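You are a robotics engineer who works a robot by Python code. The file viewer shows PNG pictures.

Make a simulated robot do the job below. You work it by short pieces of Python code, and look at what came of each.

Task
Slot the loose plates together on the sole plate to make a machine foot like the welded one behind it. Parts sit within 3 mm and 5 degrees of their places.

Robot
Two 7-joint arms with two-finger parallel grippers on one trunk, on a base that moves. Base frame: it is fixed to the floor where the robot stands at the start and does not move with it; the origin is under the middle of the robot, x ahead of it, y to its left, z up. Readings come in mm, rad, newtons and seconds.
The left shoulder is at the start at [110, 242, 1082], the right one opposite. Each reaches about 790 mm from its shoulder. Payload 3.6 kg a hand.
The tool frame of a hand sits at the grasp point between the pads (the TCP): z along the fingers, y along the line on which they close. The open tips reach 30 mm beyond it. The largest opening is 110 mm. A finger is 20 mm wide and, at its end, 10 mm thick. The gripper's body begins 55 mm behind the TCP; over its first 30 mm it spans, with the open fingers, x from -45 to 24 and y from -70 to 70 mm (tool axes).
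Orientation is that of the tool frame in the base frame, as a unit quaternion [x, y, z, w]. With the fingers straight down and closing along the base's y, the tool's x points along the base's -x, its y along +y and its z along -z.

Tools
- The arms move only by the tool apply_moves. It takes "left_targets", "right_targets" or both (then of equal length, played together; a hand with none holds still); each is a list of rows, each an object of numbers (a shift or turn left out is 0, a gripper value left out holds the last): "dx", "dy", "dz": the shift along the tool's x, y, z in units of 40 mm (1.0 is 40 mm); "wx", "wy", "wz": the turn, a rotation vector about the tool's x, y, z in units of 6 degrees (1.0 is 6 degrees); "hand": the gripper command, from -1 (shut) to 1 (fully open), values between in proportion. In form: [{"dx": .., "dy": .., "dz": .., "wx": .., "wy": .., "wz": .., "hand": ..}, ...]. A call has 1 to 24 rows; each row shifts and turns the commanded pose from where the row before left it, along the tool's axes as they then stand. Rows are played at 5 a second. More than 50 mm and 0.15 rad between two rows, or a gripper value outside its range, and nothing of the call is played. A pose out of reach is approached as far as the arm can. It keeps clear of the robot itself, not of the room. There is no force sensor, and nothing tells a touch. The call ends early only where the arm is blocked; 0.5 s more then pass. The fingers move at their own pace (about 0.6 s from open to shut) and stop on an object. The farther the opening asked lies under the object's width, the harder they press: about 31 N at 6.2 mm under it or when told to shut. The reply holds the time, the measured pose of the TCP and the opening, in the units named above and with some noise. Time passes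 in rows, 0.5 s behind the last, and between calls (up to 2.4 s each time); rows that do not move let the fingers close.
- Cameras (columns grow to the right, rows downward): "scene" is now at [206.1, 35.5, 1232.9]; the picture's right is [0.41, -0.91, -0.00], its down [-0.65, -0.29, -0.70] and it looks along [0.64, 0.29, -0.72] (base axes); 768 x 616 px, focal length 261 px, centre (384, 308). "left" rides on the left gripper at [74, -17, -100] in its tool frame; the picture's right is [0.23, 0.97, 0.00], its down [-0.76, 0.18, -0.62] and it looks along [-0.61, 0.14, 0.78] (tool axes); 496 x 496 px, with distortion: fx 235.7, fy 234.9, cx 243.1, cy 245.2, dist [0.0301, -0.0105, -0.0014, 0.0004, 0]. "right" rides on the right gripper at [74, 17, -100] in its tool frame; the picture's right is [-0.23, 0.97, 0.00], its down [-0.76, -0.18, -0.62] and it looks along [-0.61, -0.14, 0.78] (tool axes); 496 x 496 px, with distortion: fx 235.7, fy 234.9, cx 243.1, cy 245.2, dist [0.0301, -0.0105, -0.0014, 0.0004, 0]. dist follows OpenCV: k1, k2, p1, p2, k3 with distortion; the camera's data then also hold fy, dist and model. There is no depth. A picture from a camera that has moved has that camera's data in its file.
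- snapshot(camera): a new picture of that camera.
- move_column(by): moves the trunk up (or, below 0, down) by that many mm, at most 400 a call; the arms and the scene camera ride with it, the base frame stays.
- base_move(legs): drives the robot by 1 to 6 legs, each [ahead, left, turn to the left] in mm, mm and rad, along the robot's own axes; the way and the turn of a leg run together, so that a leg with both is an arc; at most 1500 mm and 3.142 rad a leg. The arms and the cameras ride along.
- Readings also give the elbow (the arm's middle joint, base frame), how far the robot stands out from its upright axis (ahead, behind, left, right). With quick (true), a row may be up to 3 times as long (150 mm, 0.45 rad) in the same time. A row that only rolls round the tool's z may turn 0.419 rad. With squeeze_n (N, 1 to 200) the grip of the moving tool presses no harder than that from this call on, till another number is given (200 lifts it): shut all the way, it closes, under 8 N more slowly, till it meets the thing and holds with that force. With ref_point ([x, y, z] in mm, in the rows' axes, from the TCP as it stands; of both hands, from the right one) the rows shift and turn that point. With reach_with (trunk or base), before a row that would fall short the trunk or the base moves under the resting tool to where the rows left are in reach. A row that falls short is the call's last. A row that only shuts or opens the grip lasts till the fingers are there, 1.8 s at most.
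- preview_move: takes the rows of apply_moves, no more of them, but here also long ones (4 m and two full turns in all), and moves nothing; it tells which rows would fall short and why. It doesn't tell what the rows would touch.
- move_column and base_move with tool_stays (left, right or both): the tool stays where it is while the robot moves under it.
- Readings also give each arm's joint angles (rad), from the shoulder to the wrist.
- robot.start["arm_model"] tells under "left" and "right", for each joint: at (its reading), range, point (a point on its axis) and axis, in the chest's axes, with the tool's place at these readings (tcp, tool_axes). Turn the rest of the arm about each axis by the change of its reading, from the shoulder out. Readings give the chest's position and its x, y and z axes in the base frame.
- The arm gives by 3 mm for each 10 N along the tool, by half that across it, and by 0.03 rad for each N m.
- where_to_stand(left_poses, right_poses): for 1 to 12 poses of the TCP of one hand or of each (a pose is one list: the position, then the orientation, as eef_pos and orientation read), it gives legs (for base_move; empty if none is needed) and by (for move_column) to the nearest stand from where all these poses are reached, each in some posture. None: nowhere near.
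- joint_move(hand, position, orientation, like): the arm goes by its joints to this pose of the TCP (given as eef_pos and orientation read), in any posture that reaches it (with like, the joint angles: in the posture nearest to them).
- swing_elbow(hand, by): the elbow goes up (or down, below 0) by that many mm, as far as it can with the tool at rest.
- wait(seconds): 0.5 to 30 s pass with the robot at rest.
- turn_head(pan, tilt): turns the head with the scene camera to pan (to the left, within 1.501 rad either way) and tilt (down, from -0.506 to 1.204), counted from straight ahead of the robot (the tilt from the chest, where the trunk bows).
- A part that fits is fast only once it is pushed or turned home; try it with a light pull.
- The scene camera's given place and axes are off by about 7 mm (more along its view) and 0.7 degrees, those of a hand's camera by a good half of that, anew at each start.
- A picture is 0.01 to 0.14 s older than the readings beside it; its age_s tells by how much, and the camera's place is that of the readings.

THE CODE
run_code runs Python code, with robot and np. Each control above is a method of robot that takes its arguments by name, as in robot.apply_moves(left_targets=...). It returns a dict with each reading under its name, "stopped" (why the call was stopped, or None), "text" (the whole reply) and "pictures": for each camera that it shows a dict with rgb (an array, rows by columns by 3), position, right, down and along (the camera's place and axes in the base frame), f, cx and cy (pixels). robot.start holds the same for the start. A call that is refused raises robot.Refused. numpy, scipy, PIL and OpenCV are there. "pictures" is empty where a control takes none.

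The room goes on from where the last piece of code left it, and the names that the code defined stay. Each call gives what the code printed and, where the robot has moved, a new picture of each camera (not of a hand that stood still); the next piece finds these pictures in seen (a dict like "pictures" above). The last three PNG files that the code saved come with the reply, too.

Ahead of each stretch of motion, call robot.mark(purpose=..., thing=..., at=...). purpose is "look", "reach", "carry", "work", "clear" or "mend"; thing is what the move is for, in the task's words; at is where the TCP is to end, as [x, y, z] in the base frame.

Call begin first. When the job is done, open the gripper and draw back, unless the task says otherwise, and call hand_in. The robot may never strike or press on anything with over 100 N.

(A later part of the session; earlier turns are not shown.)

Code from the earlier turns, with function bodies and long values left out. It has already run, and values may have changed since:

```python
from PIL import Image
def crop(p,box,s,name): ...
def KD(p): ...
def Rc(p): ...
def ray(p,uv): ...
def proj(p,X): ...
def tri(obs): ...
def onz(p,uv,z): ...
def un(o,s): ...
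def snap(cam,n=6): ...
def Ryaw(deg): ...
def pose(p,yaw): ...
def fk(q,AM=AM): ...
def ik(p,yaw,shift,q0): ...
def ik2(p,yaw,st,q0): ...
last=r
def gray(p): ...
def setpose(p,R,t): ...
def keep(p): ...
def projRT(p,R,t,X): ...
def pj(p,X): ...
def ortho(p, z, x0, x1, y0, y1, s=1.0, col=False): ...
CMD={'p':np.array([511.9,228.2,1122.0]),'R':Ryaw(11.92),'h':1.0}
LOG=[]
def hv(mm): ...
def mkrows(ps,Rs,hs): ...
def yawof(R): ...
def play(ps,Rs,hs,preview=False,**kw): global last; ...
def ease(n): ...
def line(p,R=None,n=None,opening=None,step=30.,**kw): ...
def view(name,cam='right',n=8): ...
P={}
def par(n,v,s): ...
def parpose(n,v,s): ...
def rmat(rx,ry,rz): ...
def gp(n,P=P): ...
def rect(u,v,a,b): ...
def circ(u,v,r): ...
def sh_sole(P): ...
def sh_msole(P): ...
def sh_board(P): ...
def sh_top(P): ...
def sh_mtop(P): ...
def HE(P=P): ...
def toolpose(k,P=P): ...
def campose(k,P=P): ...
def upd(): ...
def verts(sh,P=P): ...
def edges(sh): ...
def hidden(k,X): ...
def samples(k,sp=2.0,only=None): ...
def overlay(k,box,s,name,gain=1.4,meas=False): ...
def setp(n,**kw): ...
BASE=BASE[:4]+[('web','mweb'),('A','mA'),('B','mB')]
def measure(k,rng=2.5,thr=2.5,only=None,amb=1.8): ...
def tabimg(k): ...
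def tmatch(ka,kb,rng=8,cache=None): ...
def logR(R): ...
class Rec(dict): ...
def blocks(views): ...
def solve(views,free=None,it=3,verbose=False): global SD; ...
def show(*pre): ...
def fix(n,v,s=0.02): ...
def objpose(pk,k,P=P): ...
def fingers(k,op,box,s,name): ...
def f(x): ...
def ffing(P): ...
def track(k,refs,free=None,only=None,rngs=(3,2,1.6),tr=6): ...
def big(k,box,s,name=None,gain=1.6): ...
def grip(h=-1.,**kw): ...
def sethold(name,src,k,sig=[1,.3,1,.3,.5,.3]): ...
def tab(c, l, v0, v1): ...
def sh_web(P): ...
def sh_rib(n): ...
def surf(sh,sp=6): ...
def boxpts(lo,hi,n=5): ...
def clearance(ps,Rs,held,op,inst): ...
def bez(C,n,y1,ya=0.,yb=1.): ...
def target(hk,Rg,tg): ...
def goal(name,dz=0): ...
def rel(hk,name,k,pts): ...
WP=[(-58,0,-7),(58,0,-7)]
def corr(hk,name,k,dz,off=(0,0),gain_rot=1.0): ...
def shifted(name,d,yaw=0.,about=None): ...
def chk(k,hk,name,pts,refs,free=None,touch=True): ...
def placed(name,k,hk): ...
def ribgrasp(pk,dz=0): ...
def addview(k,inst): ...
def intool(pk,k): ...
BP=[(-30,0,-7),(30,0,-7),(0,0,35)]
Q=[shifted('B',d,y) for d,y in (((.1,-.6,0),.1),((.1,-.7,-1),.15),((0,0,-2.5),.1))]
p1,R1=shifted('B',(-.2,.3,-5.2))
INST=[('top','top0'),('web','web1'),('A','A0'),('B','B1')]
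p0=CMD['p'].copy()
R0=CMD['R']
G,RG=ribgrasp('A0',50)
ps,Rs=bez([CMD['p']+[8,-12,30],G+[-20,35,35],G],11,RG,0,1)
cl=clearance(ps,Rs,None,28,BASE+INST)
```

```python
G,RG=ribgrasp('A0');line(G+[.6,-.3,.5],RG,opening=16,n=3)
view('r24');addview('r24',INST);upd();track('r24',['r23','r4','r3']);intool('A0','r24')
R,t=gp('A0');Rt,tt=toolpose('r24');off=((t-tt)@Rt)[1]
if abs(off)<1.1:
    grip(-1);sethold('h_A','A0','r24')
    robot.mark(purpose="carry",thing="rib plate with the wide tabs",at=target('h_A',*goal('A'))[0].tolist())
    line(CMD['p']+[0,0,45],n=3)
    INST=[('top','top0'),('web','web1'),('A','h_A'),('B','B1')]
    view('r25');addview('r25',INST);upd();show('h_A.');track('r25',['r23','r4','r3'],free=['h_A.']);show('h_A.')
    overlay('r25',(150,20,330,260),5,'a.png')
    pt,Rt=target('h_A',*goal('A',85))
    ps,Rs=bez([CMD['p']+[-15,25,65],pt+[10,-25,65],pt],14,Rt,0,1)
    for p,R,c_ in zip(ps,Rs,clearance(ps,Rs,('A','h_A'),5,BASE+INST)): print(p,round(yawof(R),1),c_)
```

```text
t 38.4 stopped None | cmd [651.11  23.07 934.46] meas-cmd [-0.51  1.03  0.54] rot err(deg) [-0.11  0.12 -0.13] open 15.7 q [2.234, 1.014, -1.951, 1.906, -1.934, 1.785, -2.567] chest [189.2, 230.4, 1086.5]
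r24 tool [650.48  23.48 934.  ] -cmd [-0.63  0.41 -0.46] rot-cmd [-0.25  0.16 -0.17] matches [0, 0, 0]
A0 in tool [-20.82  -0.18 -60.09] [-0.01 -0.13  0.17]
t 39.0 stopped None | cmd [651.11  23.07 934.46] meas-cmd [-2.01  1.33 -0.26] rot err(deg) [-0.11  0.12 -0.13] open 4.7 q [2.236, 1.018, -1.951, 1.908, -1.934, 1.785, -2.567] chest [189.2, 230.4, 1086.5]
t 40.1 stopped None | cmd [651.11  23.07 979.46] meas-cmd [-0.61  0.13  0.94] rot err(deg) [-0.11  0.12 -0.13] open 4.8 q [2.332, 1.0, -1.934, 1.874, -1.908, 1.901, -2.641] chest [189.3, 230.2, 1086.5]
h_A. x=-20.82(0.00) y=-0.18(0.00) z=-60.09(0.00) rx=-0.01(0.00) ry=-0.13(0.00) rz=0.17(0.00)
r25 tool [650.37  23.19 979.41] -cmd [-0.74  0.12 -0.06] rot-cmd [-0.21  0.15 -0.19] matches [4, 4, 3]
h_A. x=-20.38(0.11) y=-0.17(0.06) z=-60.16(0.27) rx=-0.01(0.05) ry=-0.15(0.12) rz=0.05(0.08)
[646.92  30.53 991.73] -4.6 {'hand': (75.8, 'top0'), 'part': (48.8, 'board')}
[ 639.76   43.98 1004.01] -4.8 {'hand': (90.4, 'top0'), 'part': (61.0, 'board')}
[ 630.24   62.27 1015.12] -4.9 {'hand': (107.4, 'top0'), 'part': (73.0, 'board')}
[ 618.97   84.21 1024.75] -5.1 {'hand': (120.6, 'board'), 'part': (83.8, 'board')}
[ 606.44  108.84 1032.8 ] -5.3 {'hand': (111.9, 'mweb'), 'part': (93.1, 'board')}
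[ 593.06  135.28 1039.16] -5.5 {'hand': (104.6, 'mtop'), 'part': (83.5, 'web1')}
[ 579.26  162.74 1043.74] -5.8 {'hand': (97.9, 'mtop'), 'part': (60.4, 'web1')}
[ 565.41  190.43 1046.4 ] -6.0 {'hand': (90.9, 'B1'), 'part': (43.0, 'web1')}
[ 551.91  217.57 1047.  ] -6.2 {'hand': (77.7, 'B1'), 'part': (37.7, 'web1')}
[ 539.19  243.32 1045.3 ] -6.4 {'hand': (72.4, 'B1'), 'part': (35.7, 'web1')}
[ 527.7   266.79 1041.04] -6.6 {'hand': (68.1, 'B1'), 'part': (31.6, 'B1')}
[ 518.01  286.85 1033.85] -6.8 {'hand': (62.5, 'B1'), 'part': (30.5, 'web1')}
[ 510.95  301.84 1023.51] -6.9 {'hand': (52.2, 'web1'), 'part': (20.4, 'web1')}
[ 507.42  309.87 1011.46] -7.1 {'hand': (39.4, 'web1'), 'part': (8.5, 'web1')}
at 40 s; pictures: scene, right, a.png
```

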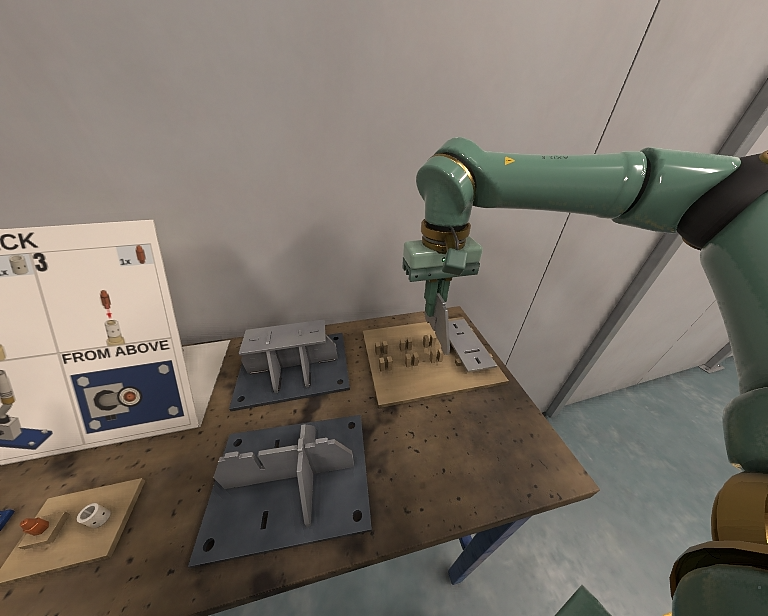

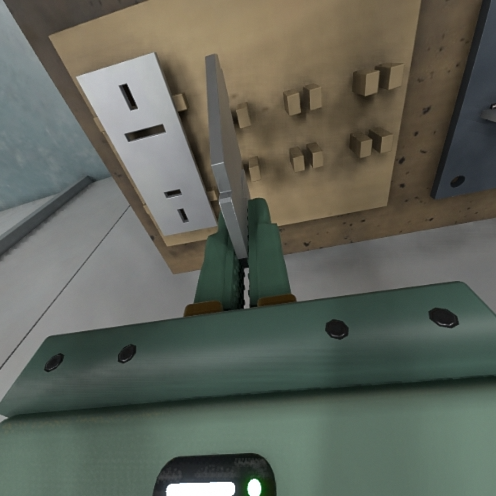

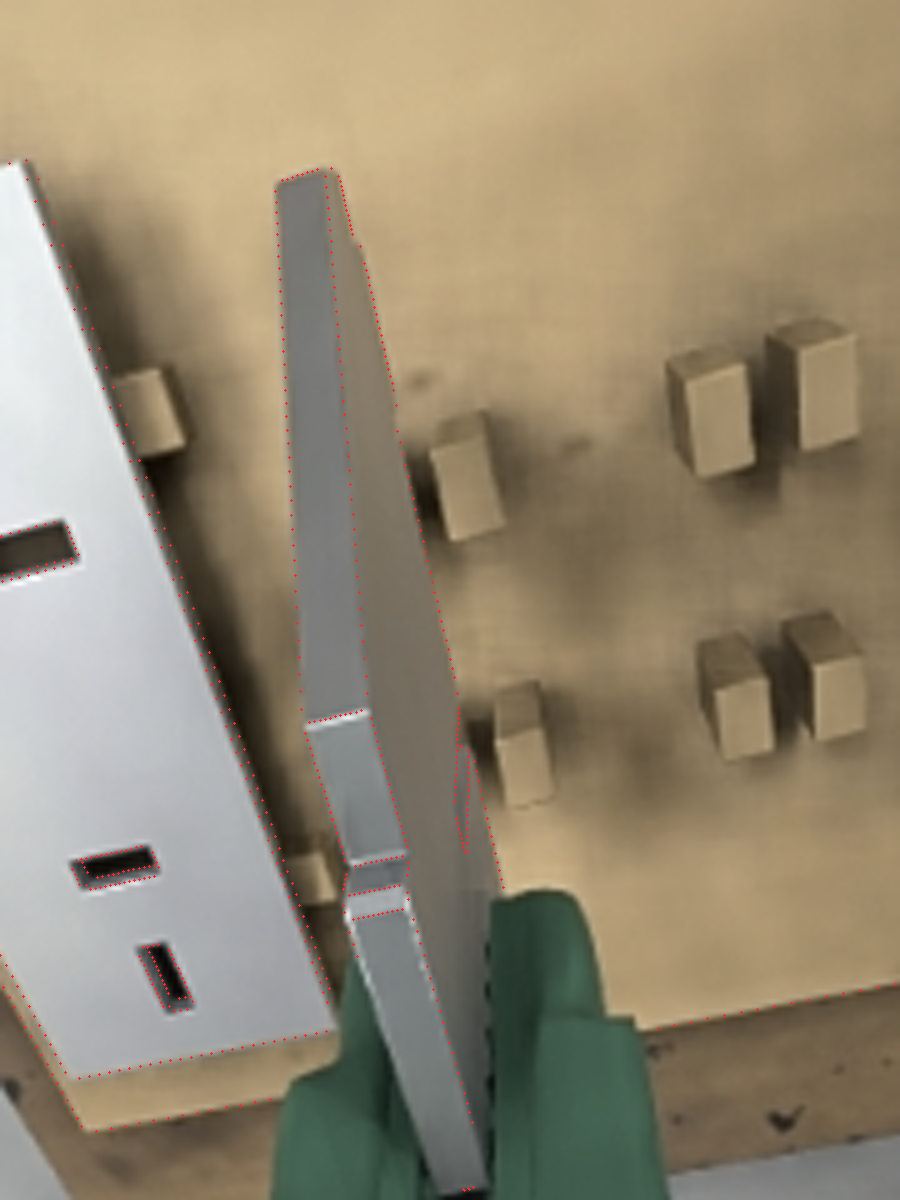

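```python
play(ps,Rs,[None]*len(ps))
AP=[(-42,0,-7),(42,0,-7),(0,0,35)]
view('r26');addview('r26',INST);upd();track('r26',['r16','r1','r2'],free=['h_A.','web1.','B1.']);rel('h_A','A','r26',AP);rel('web1','web','r26',WP+[(-25,0,70)]);show('h_A.')
overlay('r26',(0,0,496,330),3,'a.png')
```

```text
t 43.4 stopped None | cmd [ 507.42  309.87 1011.46] meas-cmd [-1.72  1.23  0.64] rot err(deg) [-0.04 -0.03  0.41] open 4.8 q [2.258, 0.204, -1.621, 1.813, -1.724, 1.824, -1.805] chest [190.3, 231.6, 1084.7]
r26 tool [ 505.85  310.45 1011.62] -cmd [-1.57  0.59  0.16] rot-cmd [0.01 0.03 0.35] matches [41, 49, 30]
r26 part-goal in the goal axes: origin [-1.64  0.31 85.27] rot [0.02 0.02 0.47] | [-1.65 -0.03 85.28] [-1.65  0.66 85.26] [-1.63  0.3  85.27]
r26 part-goal in the goal axes: origin [-0.18 -0.3   0.19] rot [0.08 0.1  0.  ] | [-0.19 -0.29  0.29] [-0.19 -0.29  0.1 ] [-0.06 -0.39  0.24]
h_A. x=-20.36(0.10) y=-0.13(0.06) z=-60.05(0.29) rx=0.00(0.05) ry=-0.16(0.12) rz=0.17(0.08)
at 43 s; pictures: scene, right, a.png
```

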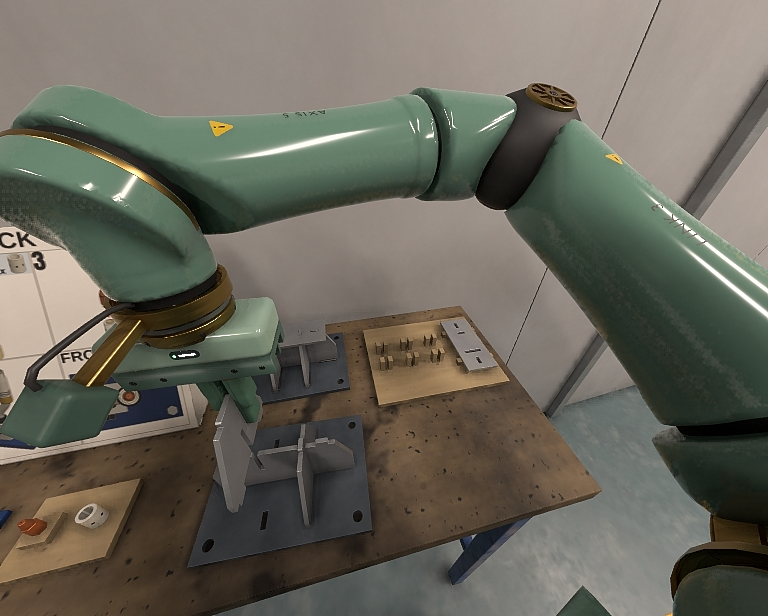

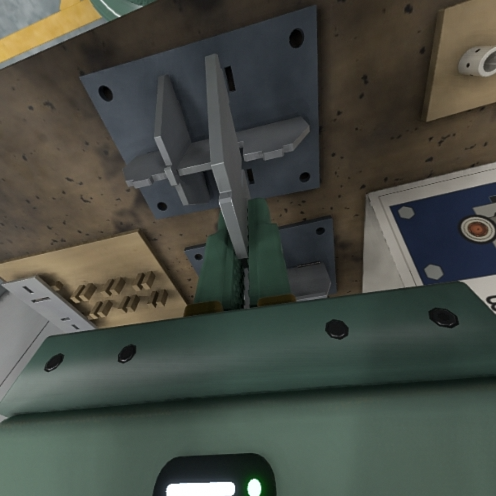

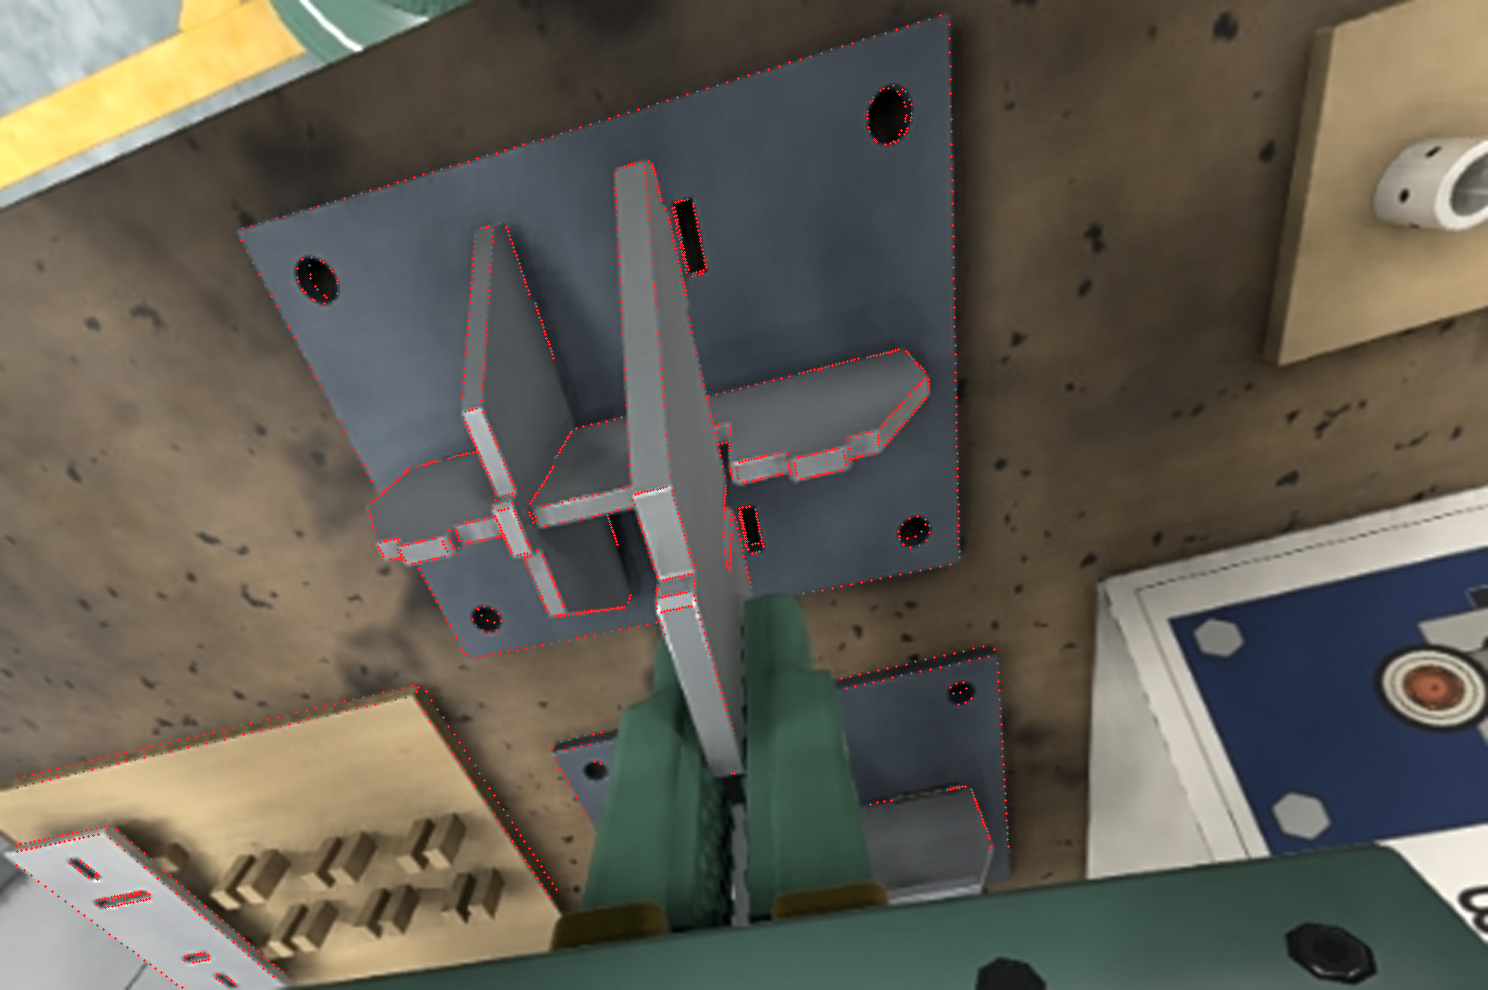

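```python
print(last['text'])
for l in LOG[-4:]: print(l['r']['left_eef_pos'],l['r']['left_joint angles'],l['r']['chest axes'],l['r']['trunk travel left (down, up)'])
pl2=snap('left',2);Image.fromarray(pl2['rgb']).resize((992,992)).save('a.png')
```

```text
time_s: 43.4
left_eef_pos: [401.0, 494.7, 1177.1]
left_orientation: [-0.105, 0.995, 0.0, -0.001]
left_opening: 109.8
left_joint angles: [2.597, 0.86, -1.438, 1.988, -1.806, 2.569, -2.848]
left_elbow: [268.3, 718.5, 1239.4]
right_eef_pos: [505.7, 311.1, 1012.1]
right_orientation: [0.058, 0.998, 0.0, -0.001]
right_opening: 4.8
right_joint angles: [2.258, 0.204, -1.621, 1.813, -1.724, 1.824, -1.805]
right_elbow: [542.4, 25.2, 1207.0]
right joints allow a turn about the tool's z of: [5.411, -1.222]
trunk travel left (down, up): [-200.0, 563.0]
robot x, y, heading: [100.2, 209.9, 0.208]
stands out: [481.0, 320.0, 525.0, 327.0]
chest position: [190.3, 231.6, 1084.7]
chest axes: [[0.9463, 0.1994, -0.2547], [-0.2062, 0.9785, -0.0001], [0.2492, 0.0526, 0.967]]
head pan, tilt: [-0.497, 0.649]
[401.1, 494.6, 1177.1] [2.587, 0.864, -1.438, 1.991, -1.806, 2.562, -2.843] [[0.9469, 0.1995, -0.2521], [-0.2062, 0.9785, 0.0], [0.2467, 0.0519, 0.9677]] [-200.0, 563.0]
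[401.1, 494.7, 1177.0] [2.587, 0.864, -1.438, 1.991, -1.806, 2.562, -2.843] [[0.9469, 0.1996, -0.2521], [-0.2063, 0.9785, 0.0], [0.2466, 0.052, 0.9677]] [-200.0, 563.0]
[401.2, 494.5, 1177.0] [2.587, 0.864, -1.438, 1.991, -1.806, 2.562, -2.843] [[0.9469, 0.1995, -0.2521], [-0.2062, 0.9785, 0.0002], [0.2468, 0.0518, 0.9677]] [-200.0, 563.0]
[401.0, 494.7, 1177.1] [2.597, 0.86, -1.438, 1.988, -1.806, 2.569, -2.848] [[0.9463, 0.1994, -0.2547], [-0.2062, 0.9785, -0.0001], [0.2492, 0.0526, 0.967]] [-200.0, 563.0]
at 43 s; pictures: a.png
```

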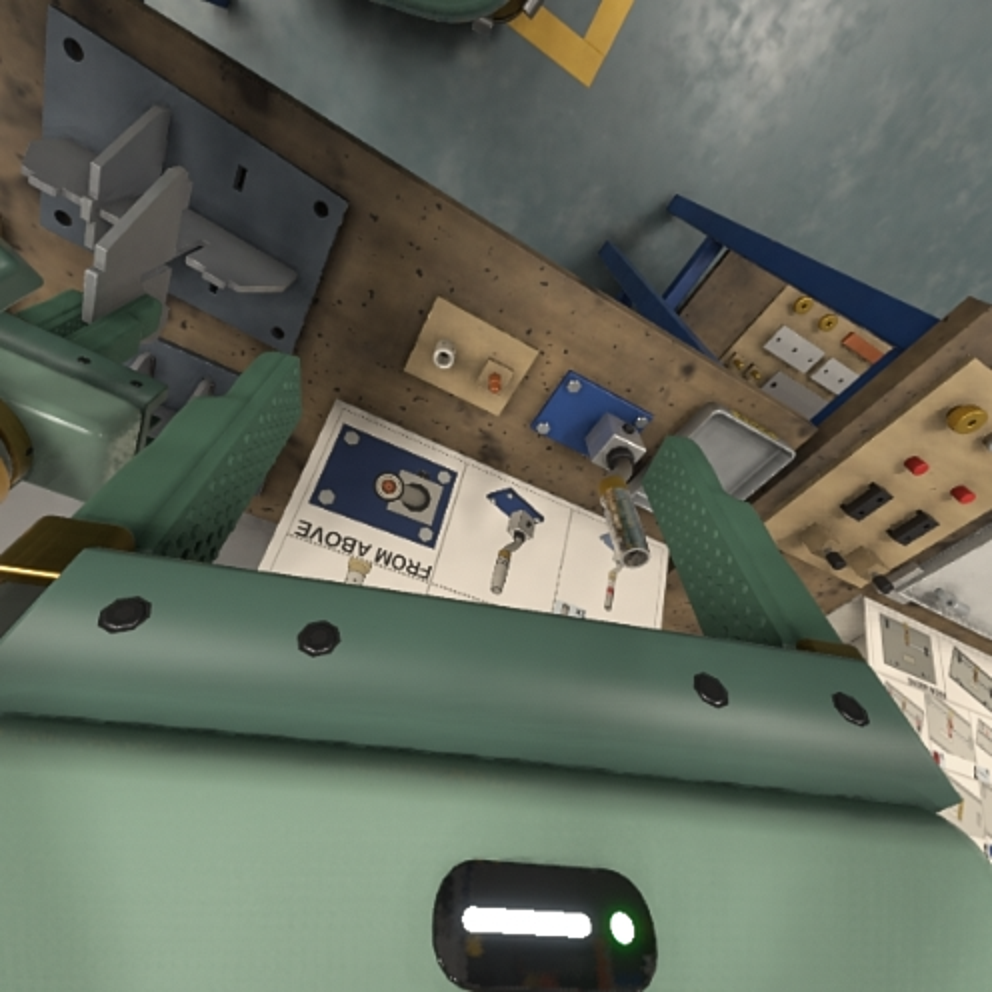

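```python
Q=[shifted('A',(a,-.25*f,-d),-.25*f) for a,f,d in ((.7,.7,4),(1.0,1,11),(1.0,1,22),(1.0,1,35),(1.0,1,44))]
play([q[0] for q in Q],[q[1] for q in Q],[None]*len(Q))
chk('r27','h_A','A',AP,['r26','r16','r1'])
```

```text
t 44.8 stopped None | cmd [508.38 309.51 967.46] meas-cmd [-1.08  1.19 -0.66] rot err(deg) [-0.04 -0.03 -0.03] open 4.8 q [2.176, 0.204, -1.67, 1.862, -1.787, 1.744, -1.723] chest [190.5, 231.6, 1084.6]
r27 tool [506.84 309.66 967.06] -cmd [-1.54  0.15 -0.4 ] rot-cmd [-0.03 -0.02  0.06] matches [34, 29, 32]
r27 part-goal in the goal axes: origin [-0.5  -0.21 40.69] rot [-0.01 -0.04 -0.07] | [-0.5  -0.15 40.66] [-0.5  -0.26 40.72] [-0.53 -0.2  40.69]
at 45 s; pictures: scene, right
```

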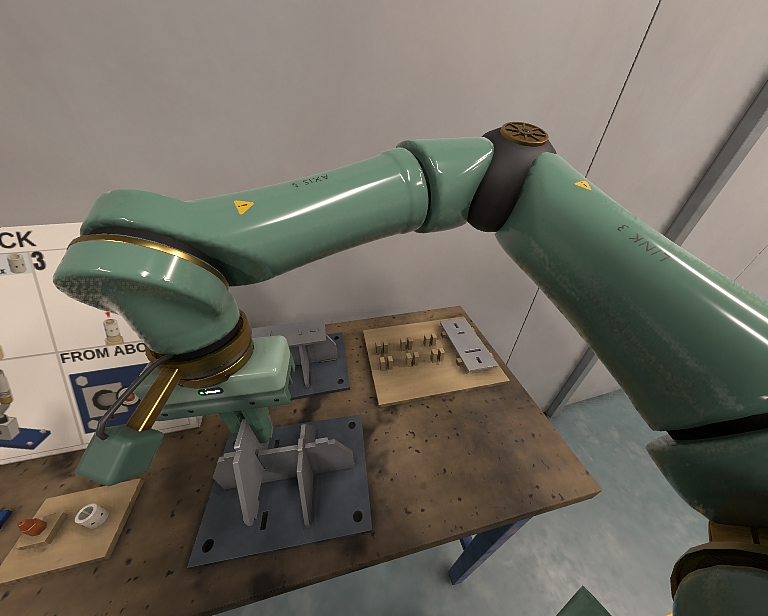

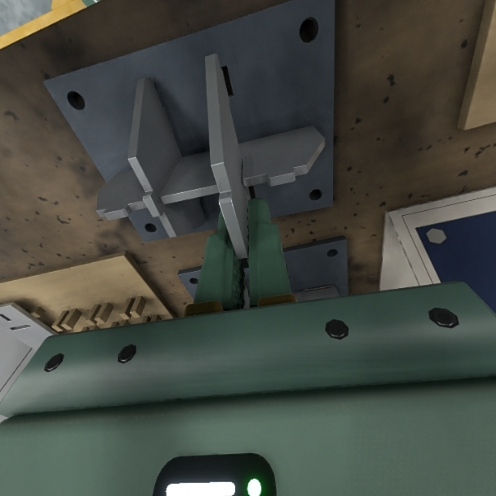

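```python
Q=[shifted('A',(.35,.05,-d)) for d in (4,9,17,25,30,33.5,37)]
play([q[0] for q in Q],[q[1] for q in Q],[None]*len(Q))
chk('r28','h_A','A',AP,['r26','r16','r1'],free=['h_A.']);show('h_A.')
```

```text
t 46.5 stopped None | cmd [508.73 309.53 930.46] meas-cmd [-0.83  0.37  0.64] rot err(deg) [ 0.07 -0.04  0.09] open 4.8 q [2.11, 0.201, -1.717, 1.885, -1.84, 1.681, -1.674] chest [190.3, 231.7, 1084.7]
r28 tool [507.48 309.64 930.93] -cmd [-1.25  0.11  0.47] rot-cmd [ 0.08 -0.03  0.16] matches [14, 14, 15]
r28 part-goal in the goal axes: origin [ 0.14 -0.1   4.58] rot [ 0.08 -0.05  0.01] | [ 0.15 -0.09  4.55] [ 0.15 -0.09  4.62] [ 0.12 -0.15  4.58]
h_A. x=-20.35(0.08) y=-0.15(0.05) z=-60.03(0.21) rx=-0.01(0.04) ry=-0.17(0.09) rz=0.14(0.06)
at 46 s; pictures: scene, right
```

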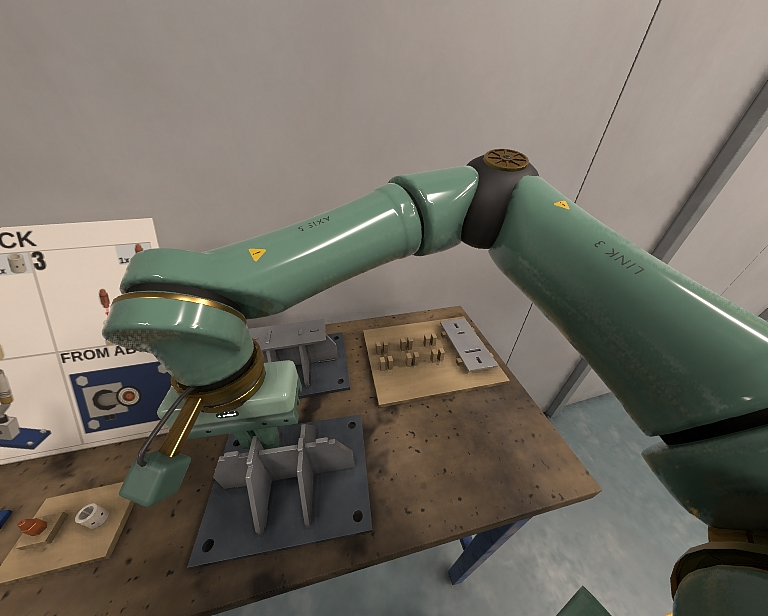

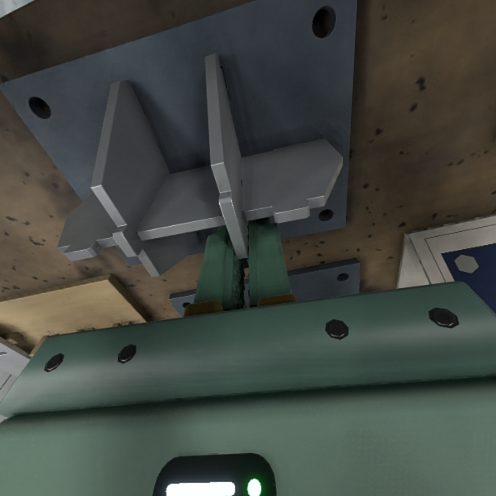

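```python
p1,R1=shifted('A',(-.15,0,-7.3));robot.mark(purpose="work",thing="rib plate with the wide tabs",at=p1.tolist())
line(p1,R1,n=3)
chk('r29','h_A','A',AP,['r26','r16','r1'],free=['h_A.','web1.','B1.']);show('h_A.');rel('web1','web','r29',WP);rel('B1','B','r29',BP)
overlay('r29',(0,20,400,290),4,'a.png')
```

```text
t 47.3 stopped None | cmd [508.58 309.55 923.16] meas-cmd [-1.48 -0.35  3.74] rot err(deg) [ 0.19 -0.05 -0.03] open 4.8 q [2.101, 0.201, -1.723, 1.887, -1.847, 1.674, -1.667] chest [190.0, 231.5, 1084.9]
r29 tool [507.34 309.62 926.72] -cmd [-1.24  0.07  3.56] rot-cmd [ 0.16 -0.02  0.06] matches [12, 12, 11]
r29 part-goal in the goal axes: origin [-0.02 -0.03  0.38] rot [ 0.15 -0.02 -0.09] | [-0.02  0.05  0.37] [-0.02 -0.07  0.39] [-0.03 -0.12  0.38]
h_A. x=-20.35(0.08) y=-0.16(0.05) z=-60.04(0.23) rx=-0.02(0.04) ry=-0.17(0.10) rz=0.16(0.06)
r29 part-goal in the goal axes: origin [-0.16 -0.22  0.1 ] rot [ 0.12  0.12 -0.04] | [-0.18 -0.16  0.22] [-0.18 -0.24 -0.02]
r29 part-goal in the goal axes: origin [-0.43 -0.49  0.02] rot [-0.31  0.12 -0.17] | [-0.45 -0.44  0.08] [-0.45 -0.61 -0.04] [-0.36 -0.3   0.02]
at 47 s; pictures: scene, right, a.png
```

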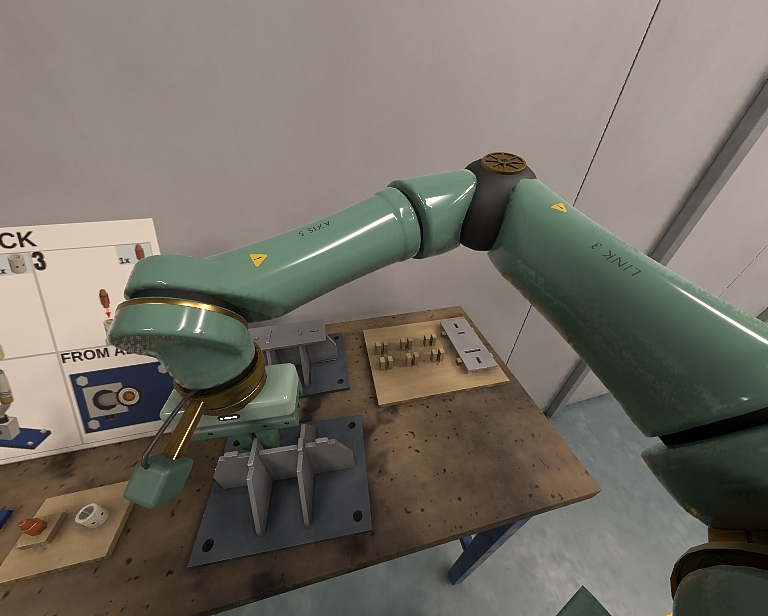

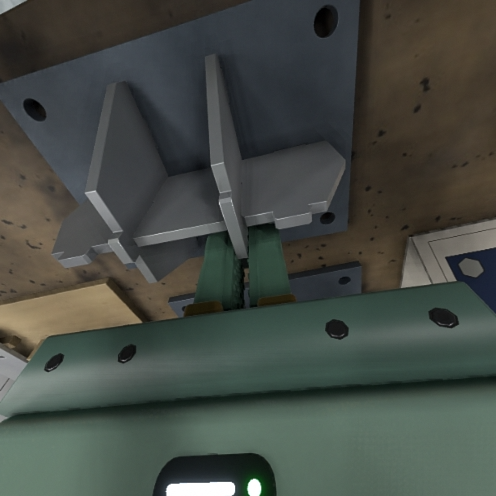

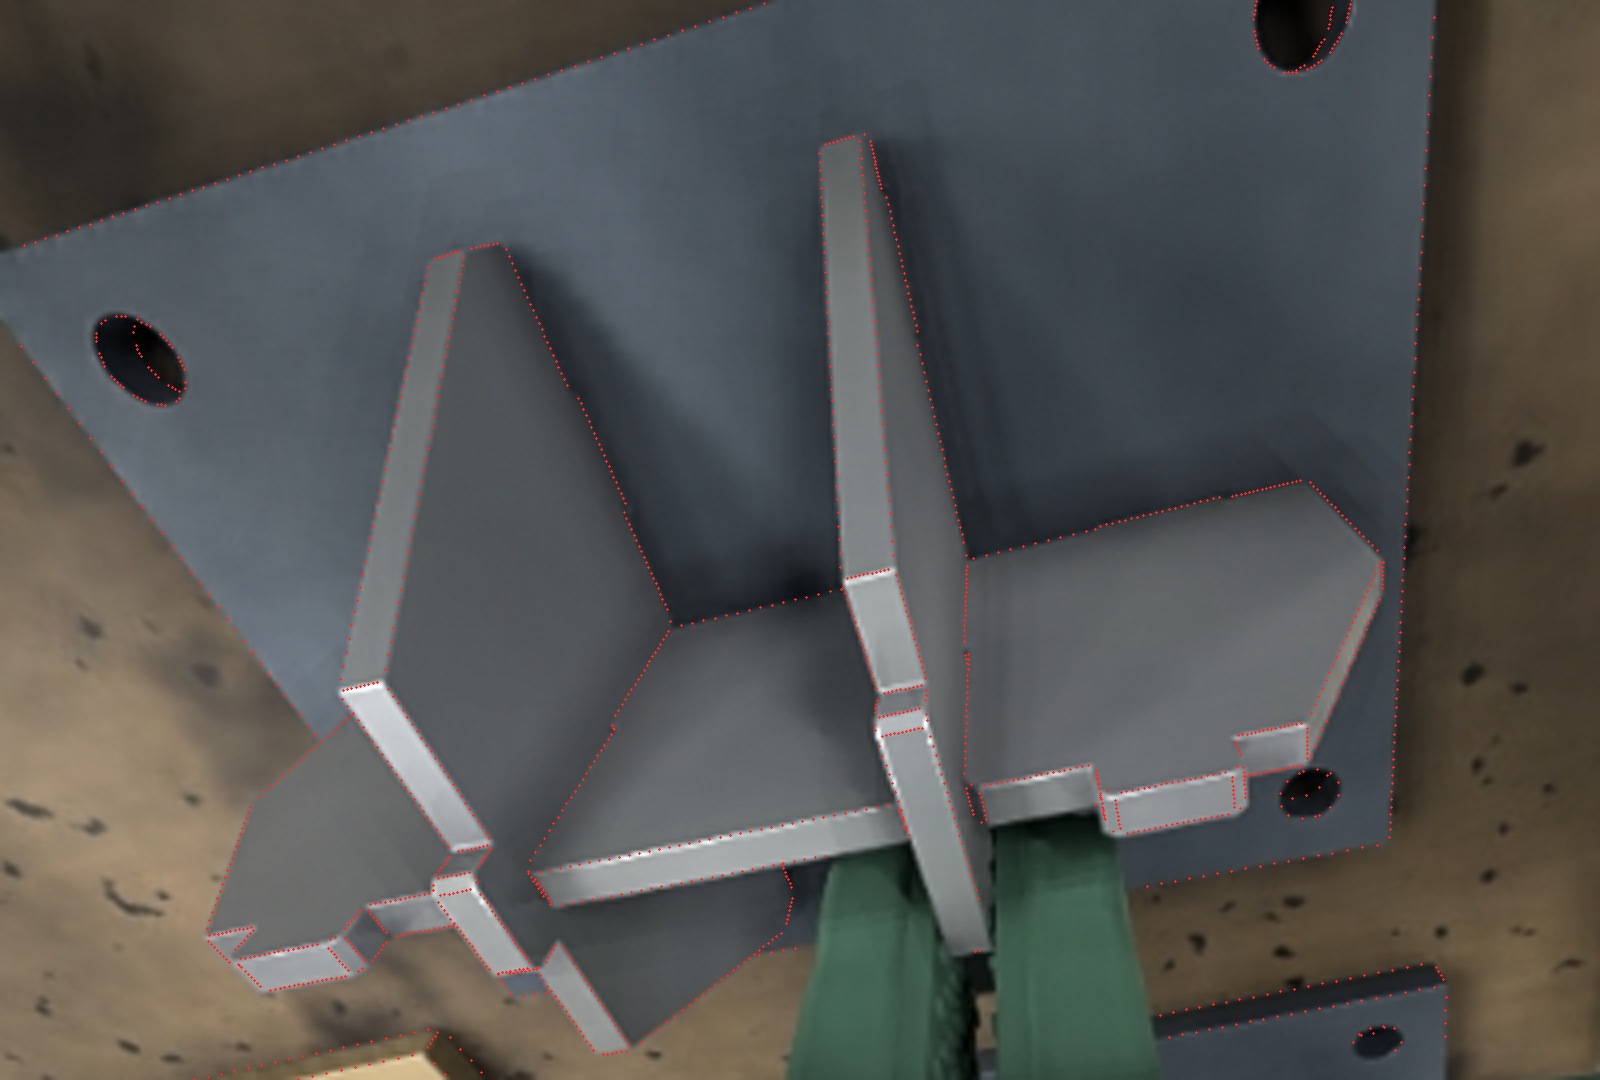

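```python
placed('A1','r29','h_A')
INST=[('top','top0'),('web','web1'),('A','A1'),('B','B1')]
p0=CMD['p'].copy();R0=CMD['R']
robot.mark(purpose="clear",thing="rib plate with the wide tabs",at=(p0+[0,0,60]).tolist())
play([p0+[-.3,0,3],p0+[-.5,0,3.5],p0+[-.3,.2,13],p0+[0,.3,35],p0+[0,.3,60]],[R0]*5,[hv(14),hv(24),hv(28),None,None])
view('r30');addview('r30',INST);upd();track('r30',['r26','r16','r1'],free=['web1.','B1.','A1.']);rel('web1','web','r30',WP);rel('B1','B','r30',BP);rel('A1','A','r30',AP)
show('top0.','to.')
def topgrasp(dz=0):
    R,t=gp('top0');return t+[0,0,19.5+dz],Ryaw(P['top0.rz'])
G,RG=topgrasp(30)
ps,Rs=bez([CMD['p']+[10,-30,35],G+[-20,60,75],G],15,RG,0,1)
cl=clearance(ps,Rs,None,76,BASE+INST)
for p,c_ in zip(ps,cl): print(p,c_)
hs=[hv(28+48*k) for k in np.clip((np.arange(15)-2)/8,0,1)]
print(play(ps,Rs,hs,preview=True))
```

```text
t 48.8 stopped None | cmd [508.58 309.85 983.16] meas-cmd [ 0.52 -0.15  0.54] rot err(deg) [ 0.2   0.07 -0.03] open 28.0 q [2.21, 0.211, -1.656, 1.848, -1.756, 1.765, -1.751] chest [190.3, 231.5, 1084.7]
r30 tool [507.42 308.82 983.36] -cmd [-1.16 -1.03  0.2 ] rot-cmd [0.13 0.11 0.03] matches [35, 31, 35]
r30 part-goal in the goal axes: origin [-0.24 -0.26  0.21] rot [ 0.06  0.1  -0.04] | [-0.25 -0.21  0.3 ] [-0.25 -0.3   0.11]
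r30 part-goal in the goal axes: origin [-0.29 -0.49 -0.5 ] rot [-0.2   0.15 -0.08] | [-0.31 -0.48 -0.43] [-0.31 -0.56 -0.58] [-0.2  -0.37 -0.5 ]
r30 part-goal in the goal axes: origin [ 0.01 -0.1   0.29] rot [-0.14  0.04 -0.18] | [0.   0.01 0.32] [ 0.   -0.25  0.26] [ 0.03 -0.01  0.29]
top0. x=624.24(0.00) y=-42.00(0.00) z=882.22(0.00) rx=0.00(0.00) ry=-0.00(0.00) rz=-4.40(0.00)
to. a=131.71(0.00) b=55.81(0.00) t=4.78(0.00) u1=-48.00(0.00) u2=48.00(0.00) l1=14.53(0.00) l2=14.40(0.00) w1=5.87(0.00) uA=-25.01(0.00) vA=0.00(0.00) uB=24.99(0.00) vB=0.00(0.00) wA=5.68(0.00) lA=30.96(0.00) lB=14.88(0.00)
[512.7  297.41 991.08] {'hand': (12.8, 'B1')}
[518.69 279.17 996.37] {'hand': (20.2, 'B1')}
[526.02 256.86 999.82] {'hand': (24.2, 'A1')}
[ 534.37  231.42 1001.68] {'hand': (27.8, 'A1')}
[ 543.49  203.61 1002.07] {'hand': (29.7, 'B1')}
[ 553.15  174.18 1001.03] {'hand': (31.2, 'B1')}
[563.1  143.83 998.55] {'hand': (49.4, 'B1')}
[573.12 113.29 994.64] {'hand': (73.7, 'mtop')}
[582.97  83.29 989.28] {'hand': (85.0, 'mtop')}
[592.4   54.56 982.46] {'hand': (72.4, 'top0')}
[601.17  27.89 974.21] {'hand': (62.0, 'top0')}
[609.01   4.08 964.6 ] {'hand': (52.4, 'top0')}
[615.63 -16.   953.85] {'hand': (41.6, 'top0')}
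[620.77 -31.54 942.5 ] {'hand': (30.3, 'top0')}
[624.24 -42.   931.72] {'hand': (22.0, 'top0')}
every row is in reach
at 49 s; pictures: scene, right
```

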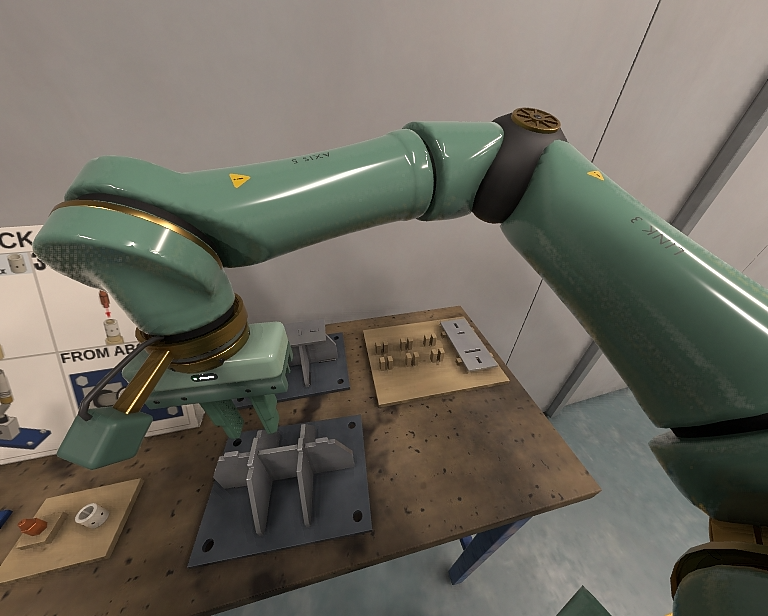

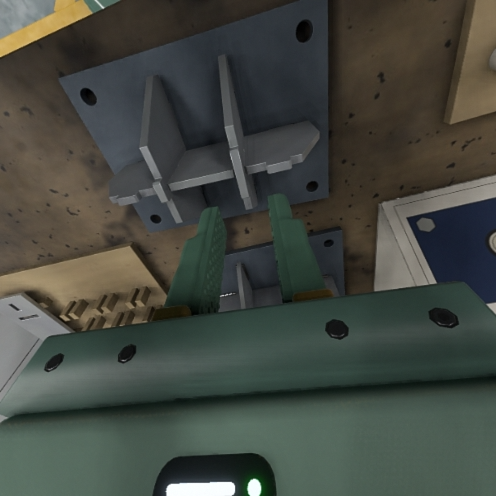

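```python
hs=[hv(28+46*k) for k in np.clip((np.arange(15)-2)/8,0,1)]
robot.mark(purpose="reach",thing="top plate (flat loose plate)",at=topgrasp()[0].tolist())
play(ps,Rs,hs)
view('r31');addview('r31',INST);upd();track('r31',['r23','r4','r3'],free=['top0.']);intool('top0','r31')
overlay('r31',(0,0,496,330),3,'a.png')
```

```text
t 52.2 stopped None | cmd [624.24 -42.   931.72] meas-cmd [-0.84  0.2   0.48] rot err(deg) [ 0.23  0.11 -0.07] open 74.0 q [2.328, 1.239, -2.033, 2.014, -1.997, 1.838, -2.704] chest [188.4, 230.9, 1087.9]
r31 tool [623.58 -41.79 931.65] -cmd [-0.67  0.22 -0.07] rot-cmd [ 0.15  0.15 -0.03] matches [0, 0, 0]
top0 in tool [  0.83  -0.27 -49.38] [-0.14 -0.17  0.01]
at 52 s; pictures: scene, right, a.png
```

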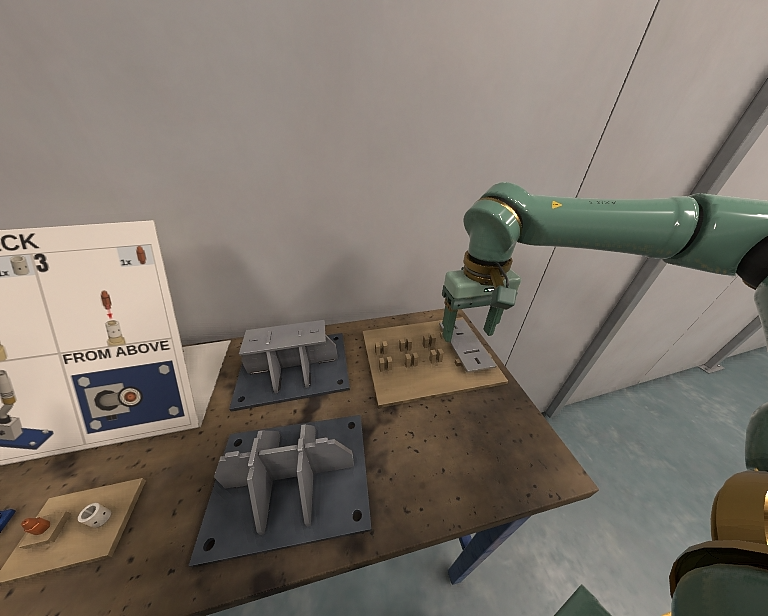

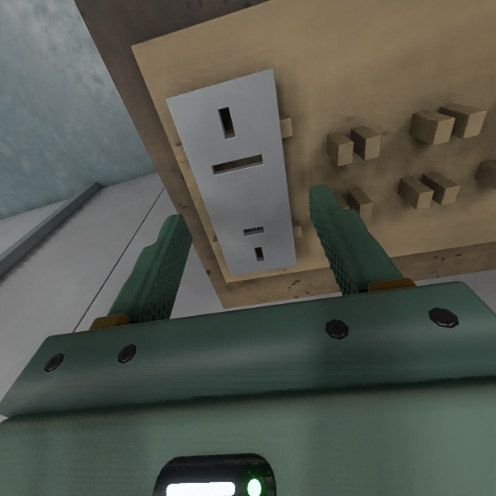

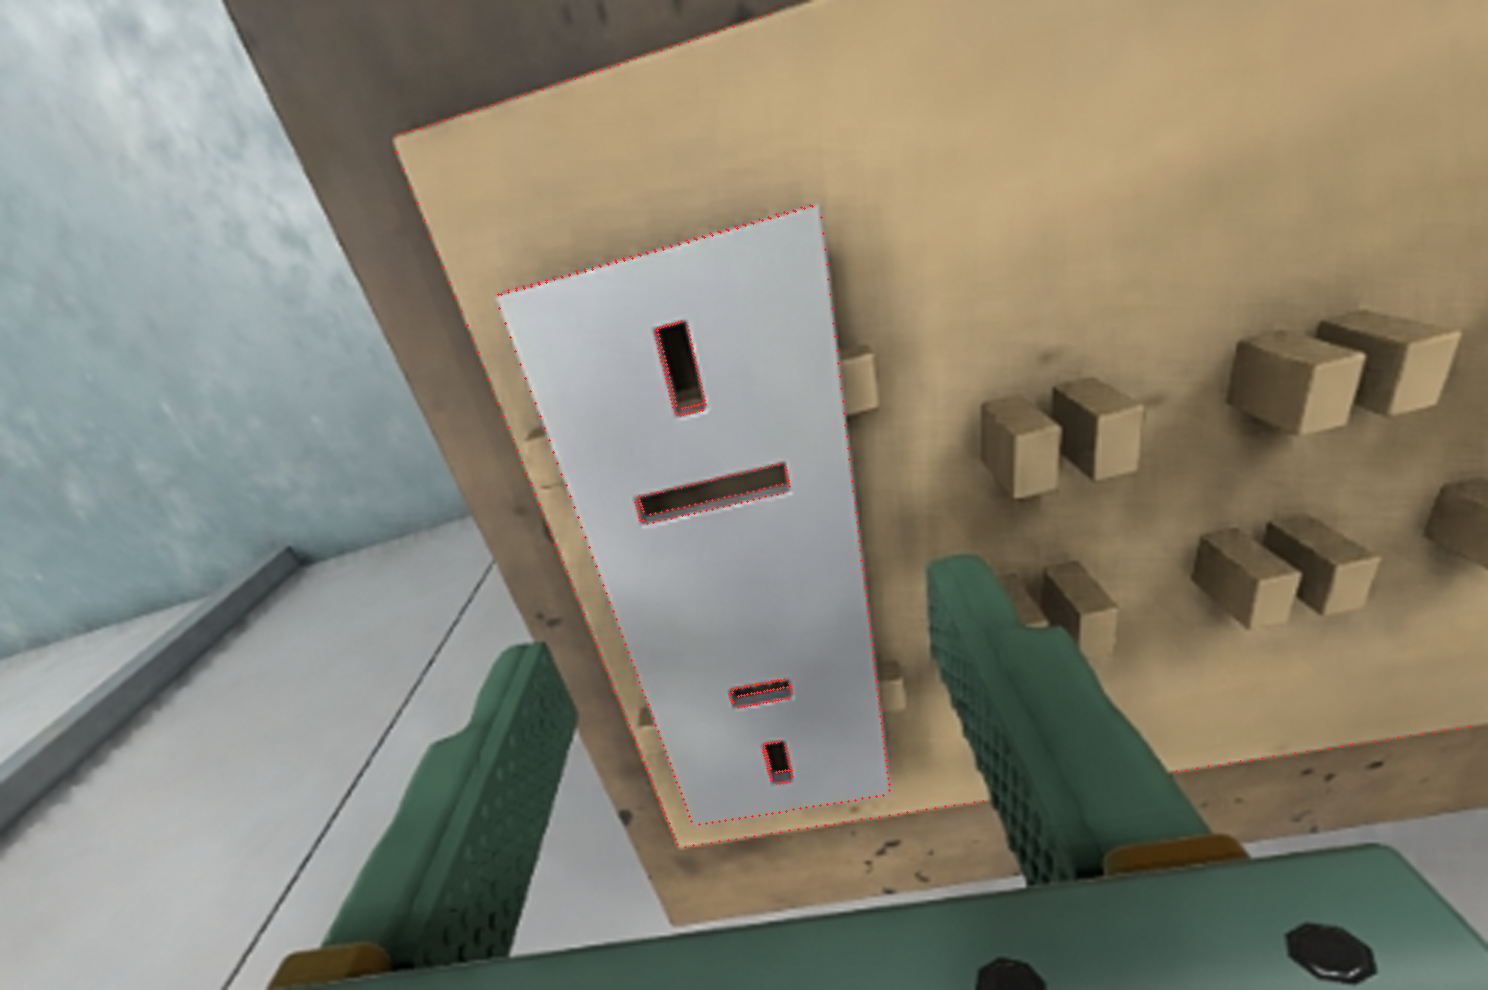

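```python
G,RG=topgrasp();line(G+[.7,-.2,.3],RG,opening=66,n=3)
view('r32');addview('r32',INST);upd();track('r32',['r31'],free=['top0.']);intool('top0','r32')
R,t=gp('top0');Rt,tt=toolpose('r32');off=((t-tt)@Rt)[1]
if abs(off)<1.5:
    grip(-1);sethold('h_top','top0','r32',sig=[1,1,1,.5,1,.5])
    robot.mark(purpose="carry",thing="top plate (flat loose plate)",at=target('h_top',*goal('top'))[0].tolist())
    line(CMD['p']+[0,0,35],n=3)
    INST=[('top','h_top'),('web','web1'),('A','A1'),('B','B1')]
    view('r33');addview('r33',INST);upd();show('h_top.');track('r33',['r31'],free=['h_top.']);show('h_top.')
    overlay('r33',(90,0,400,300),4,'a.png')
    pt,Rt=target('h_top',*goal('top',28))
    ps,Rs=bez([CMD['p']+[-15,25,65],pt+[15,-70,35],pt],18,Rt,0.05,.95)
    for p,R,c_ in zip(ps,Rs,clearance(ps,Rs,('top','h_top'),56,BASE+INST)): print(p,round(yawof(R),1),c_)
    print(play(ps,Rs,[None]*len(ps),preview=True))
```

```text
t 53.0 stopped None | cmd [624.96 -42.19 902.07] meas-cmd [-1.56  0.29 -0.77] rot err(deg) [0.12 0.22 0.06] open 65.9 q [2.253, 1.241, -2.042, 2.018, -2.012, 1.754, -2.66] chest [188.3, 230.8, 1087.9]
r32 tool [624.18 -42.07 901.97] -cmd [-0.77  0.12 -0.11] rot-cmd [ 0.06  0.26 -0.  ] matches [0]
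top0 in tool [  0.14   0.08 -19.7 ] [-0.04 -0.27  0.01]
t 53.9 stopped None | cmd [624.96 -42.19 902.07] meas-cmd [-2.76  1.29  1.13] rot err(deg) [ 0.11 -0.   -0.06] open 55.5 q [2.253, 1.244, -2.042, 2.023, -2.018, 1.752, -2.656] chest [188.0, 231.0, 1088.0]
t 54.9 stopped None | cmd [624.96 -42.19 937.07] meas-cmd [-1.06  0.49  0.73] rot err(deg) [ 0.   -0.   -0.06] open 55.5 q [2.328, 1.241, -2.014, 2.014, -2.005, 1.864, -2.714] chest [188.2, 230.9, 1087.9]
h_top. x=0.14(0.00) y=0.08(0.00) z=-19.70(0.00) rx=-0.04(0.00) ry=-0.27(0.00) rz=0.01(0.00)
r33 tool [623.56 -42.   937.61] -cmd [-1.4   0.19  0.54] rot-cmd [-0.01  0.08 -0.  ] matches [0]
h_top. x=0.35(0.08) y=-0.21(0.04) z=-20.15(0.14) rx=-0.23(0.32) ry=-0.20(0.14) rz=0.02(0.05)
[621.72 -36.36 947.23] -4.8 {'hand': (42.7, 'board'), 'part': (47.5, 'board')}
[616.49 -26.24 957.44] -9.2 {'hand': (52.9, 'board'), 'part': (57.6, 'board')}
[609.64 -12.47 966.83] -14.1 {'hand': (62.9, 'board'), 'part': (67.6, 'board')}
[601.53   4.23 975.2 ] -19.5 {'hand': (72.0, 'board'), 'part': (76.8, 'board')}
[592.46  23.27 982.52] -25.3 {'hand': (80.1, 'board'), 'part': (84.9, 'board')}
[582.68  44.12 988.83] -31.4 {'hand': (87.2, 'board'), 'part': (92.0, 'board')}
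[572.41  66.34 994.14] -37.7 {'hand': (93.2, 'board'), 'part': (98.1, 'board')}
[561.88  89.52 998.47] -44.2 {'hand': (98.3, 'board'), 'part': (84.2, 'web1')}
[ 551.26  113.26 1001.82] -50.7 {'hand': (102.3, 'board'), 'part': (64.9, 'web1')}
[ 540.77  137.17 1004.22] -57.3 {'hand': (90.9, 'web1'), 'part': (46.4, 'web1')}
[ 530.6   160.87 1005.64] -63.8 {'hand': (65.1, 'web1'), 'part': (37.7, 'web1')}
[ 520.93  183.97 1006.1 ] -70.1 {'hand': (43.2, 'web1'), 'part': (37.8, 'web1')}
[ 511.96  206.09 1005.59] -76.2 {'hand': (32.6, 'web1'), 'part': (37.6, 'web1')}
[ 503.87  226.85 1004.12] -82.0 {'hand': (31.1, 'web1'), 'part': (36.1, 'web1')}
[ 496.88  245.83 1001.7 ] -87.3 {'hand': (29.1, 'web1'), 'part': (33.6, 'A1')}
[491.16 262.61 998.37] -92.3 {'hand': (25.8, 'B1'), 'part': (30.3, 'A1')}
[486.87 276.73 994.27] -96.6 {'hand': (21.8, 'B1'), 'part': (26.2, 'A1')}
[484.13 287.69 989.71] -97.0 {'hand': (20.6, 'A1'), 'part': (21.6, 'web1')}
every row is in reach
at 55 s; pictures: scene, right, a.png
```

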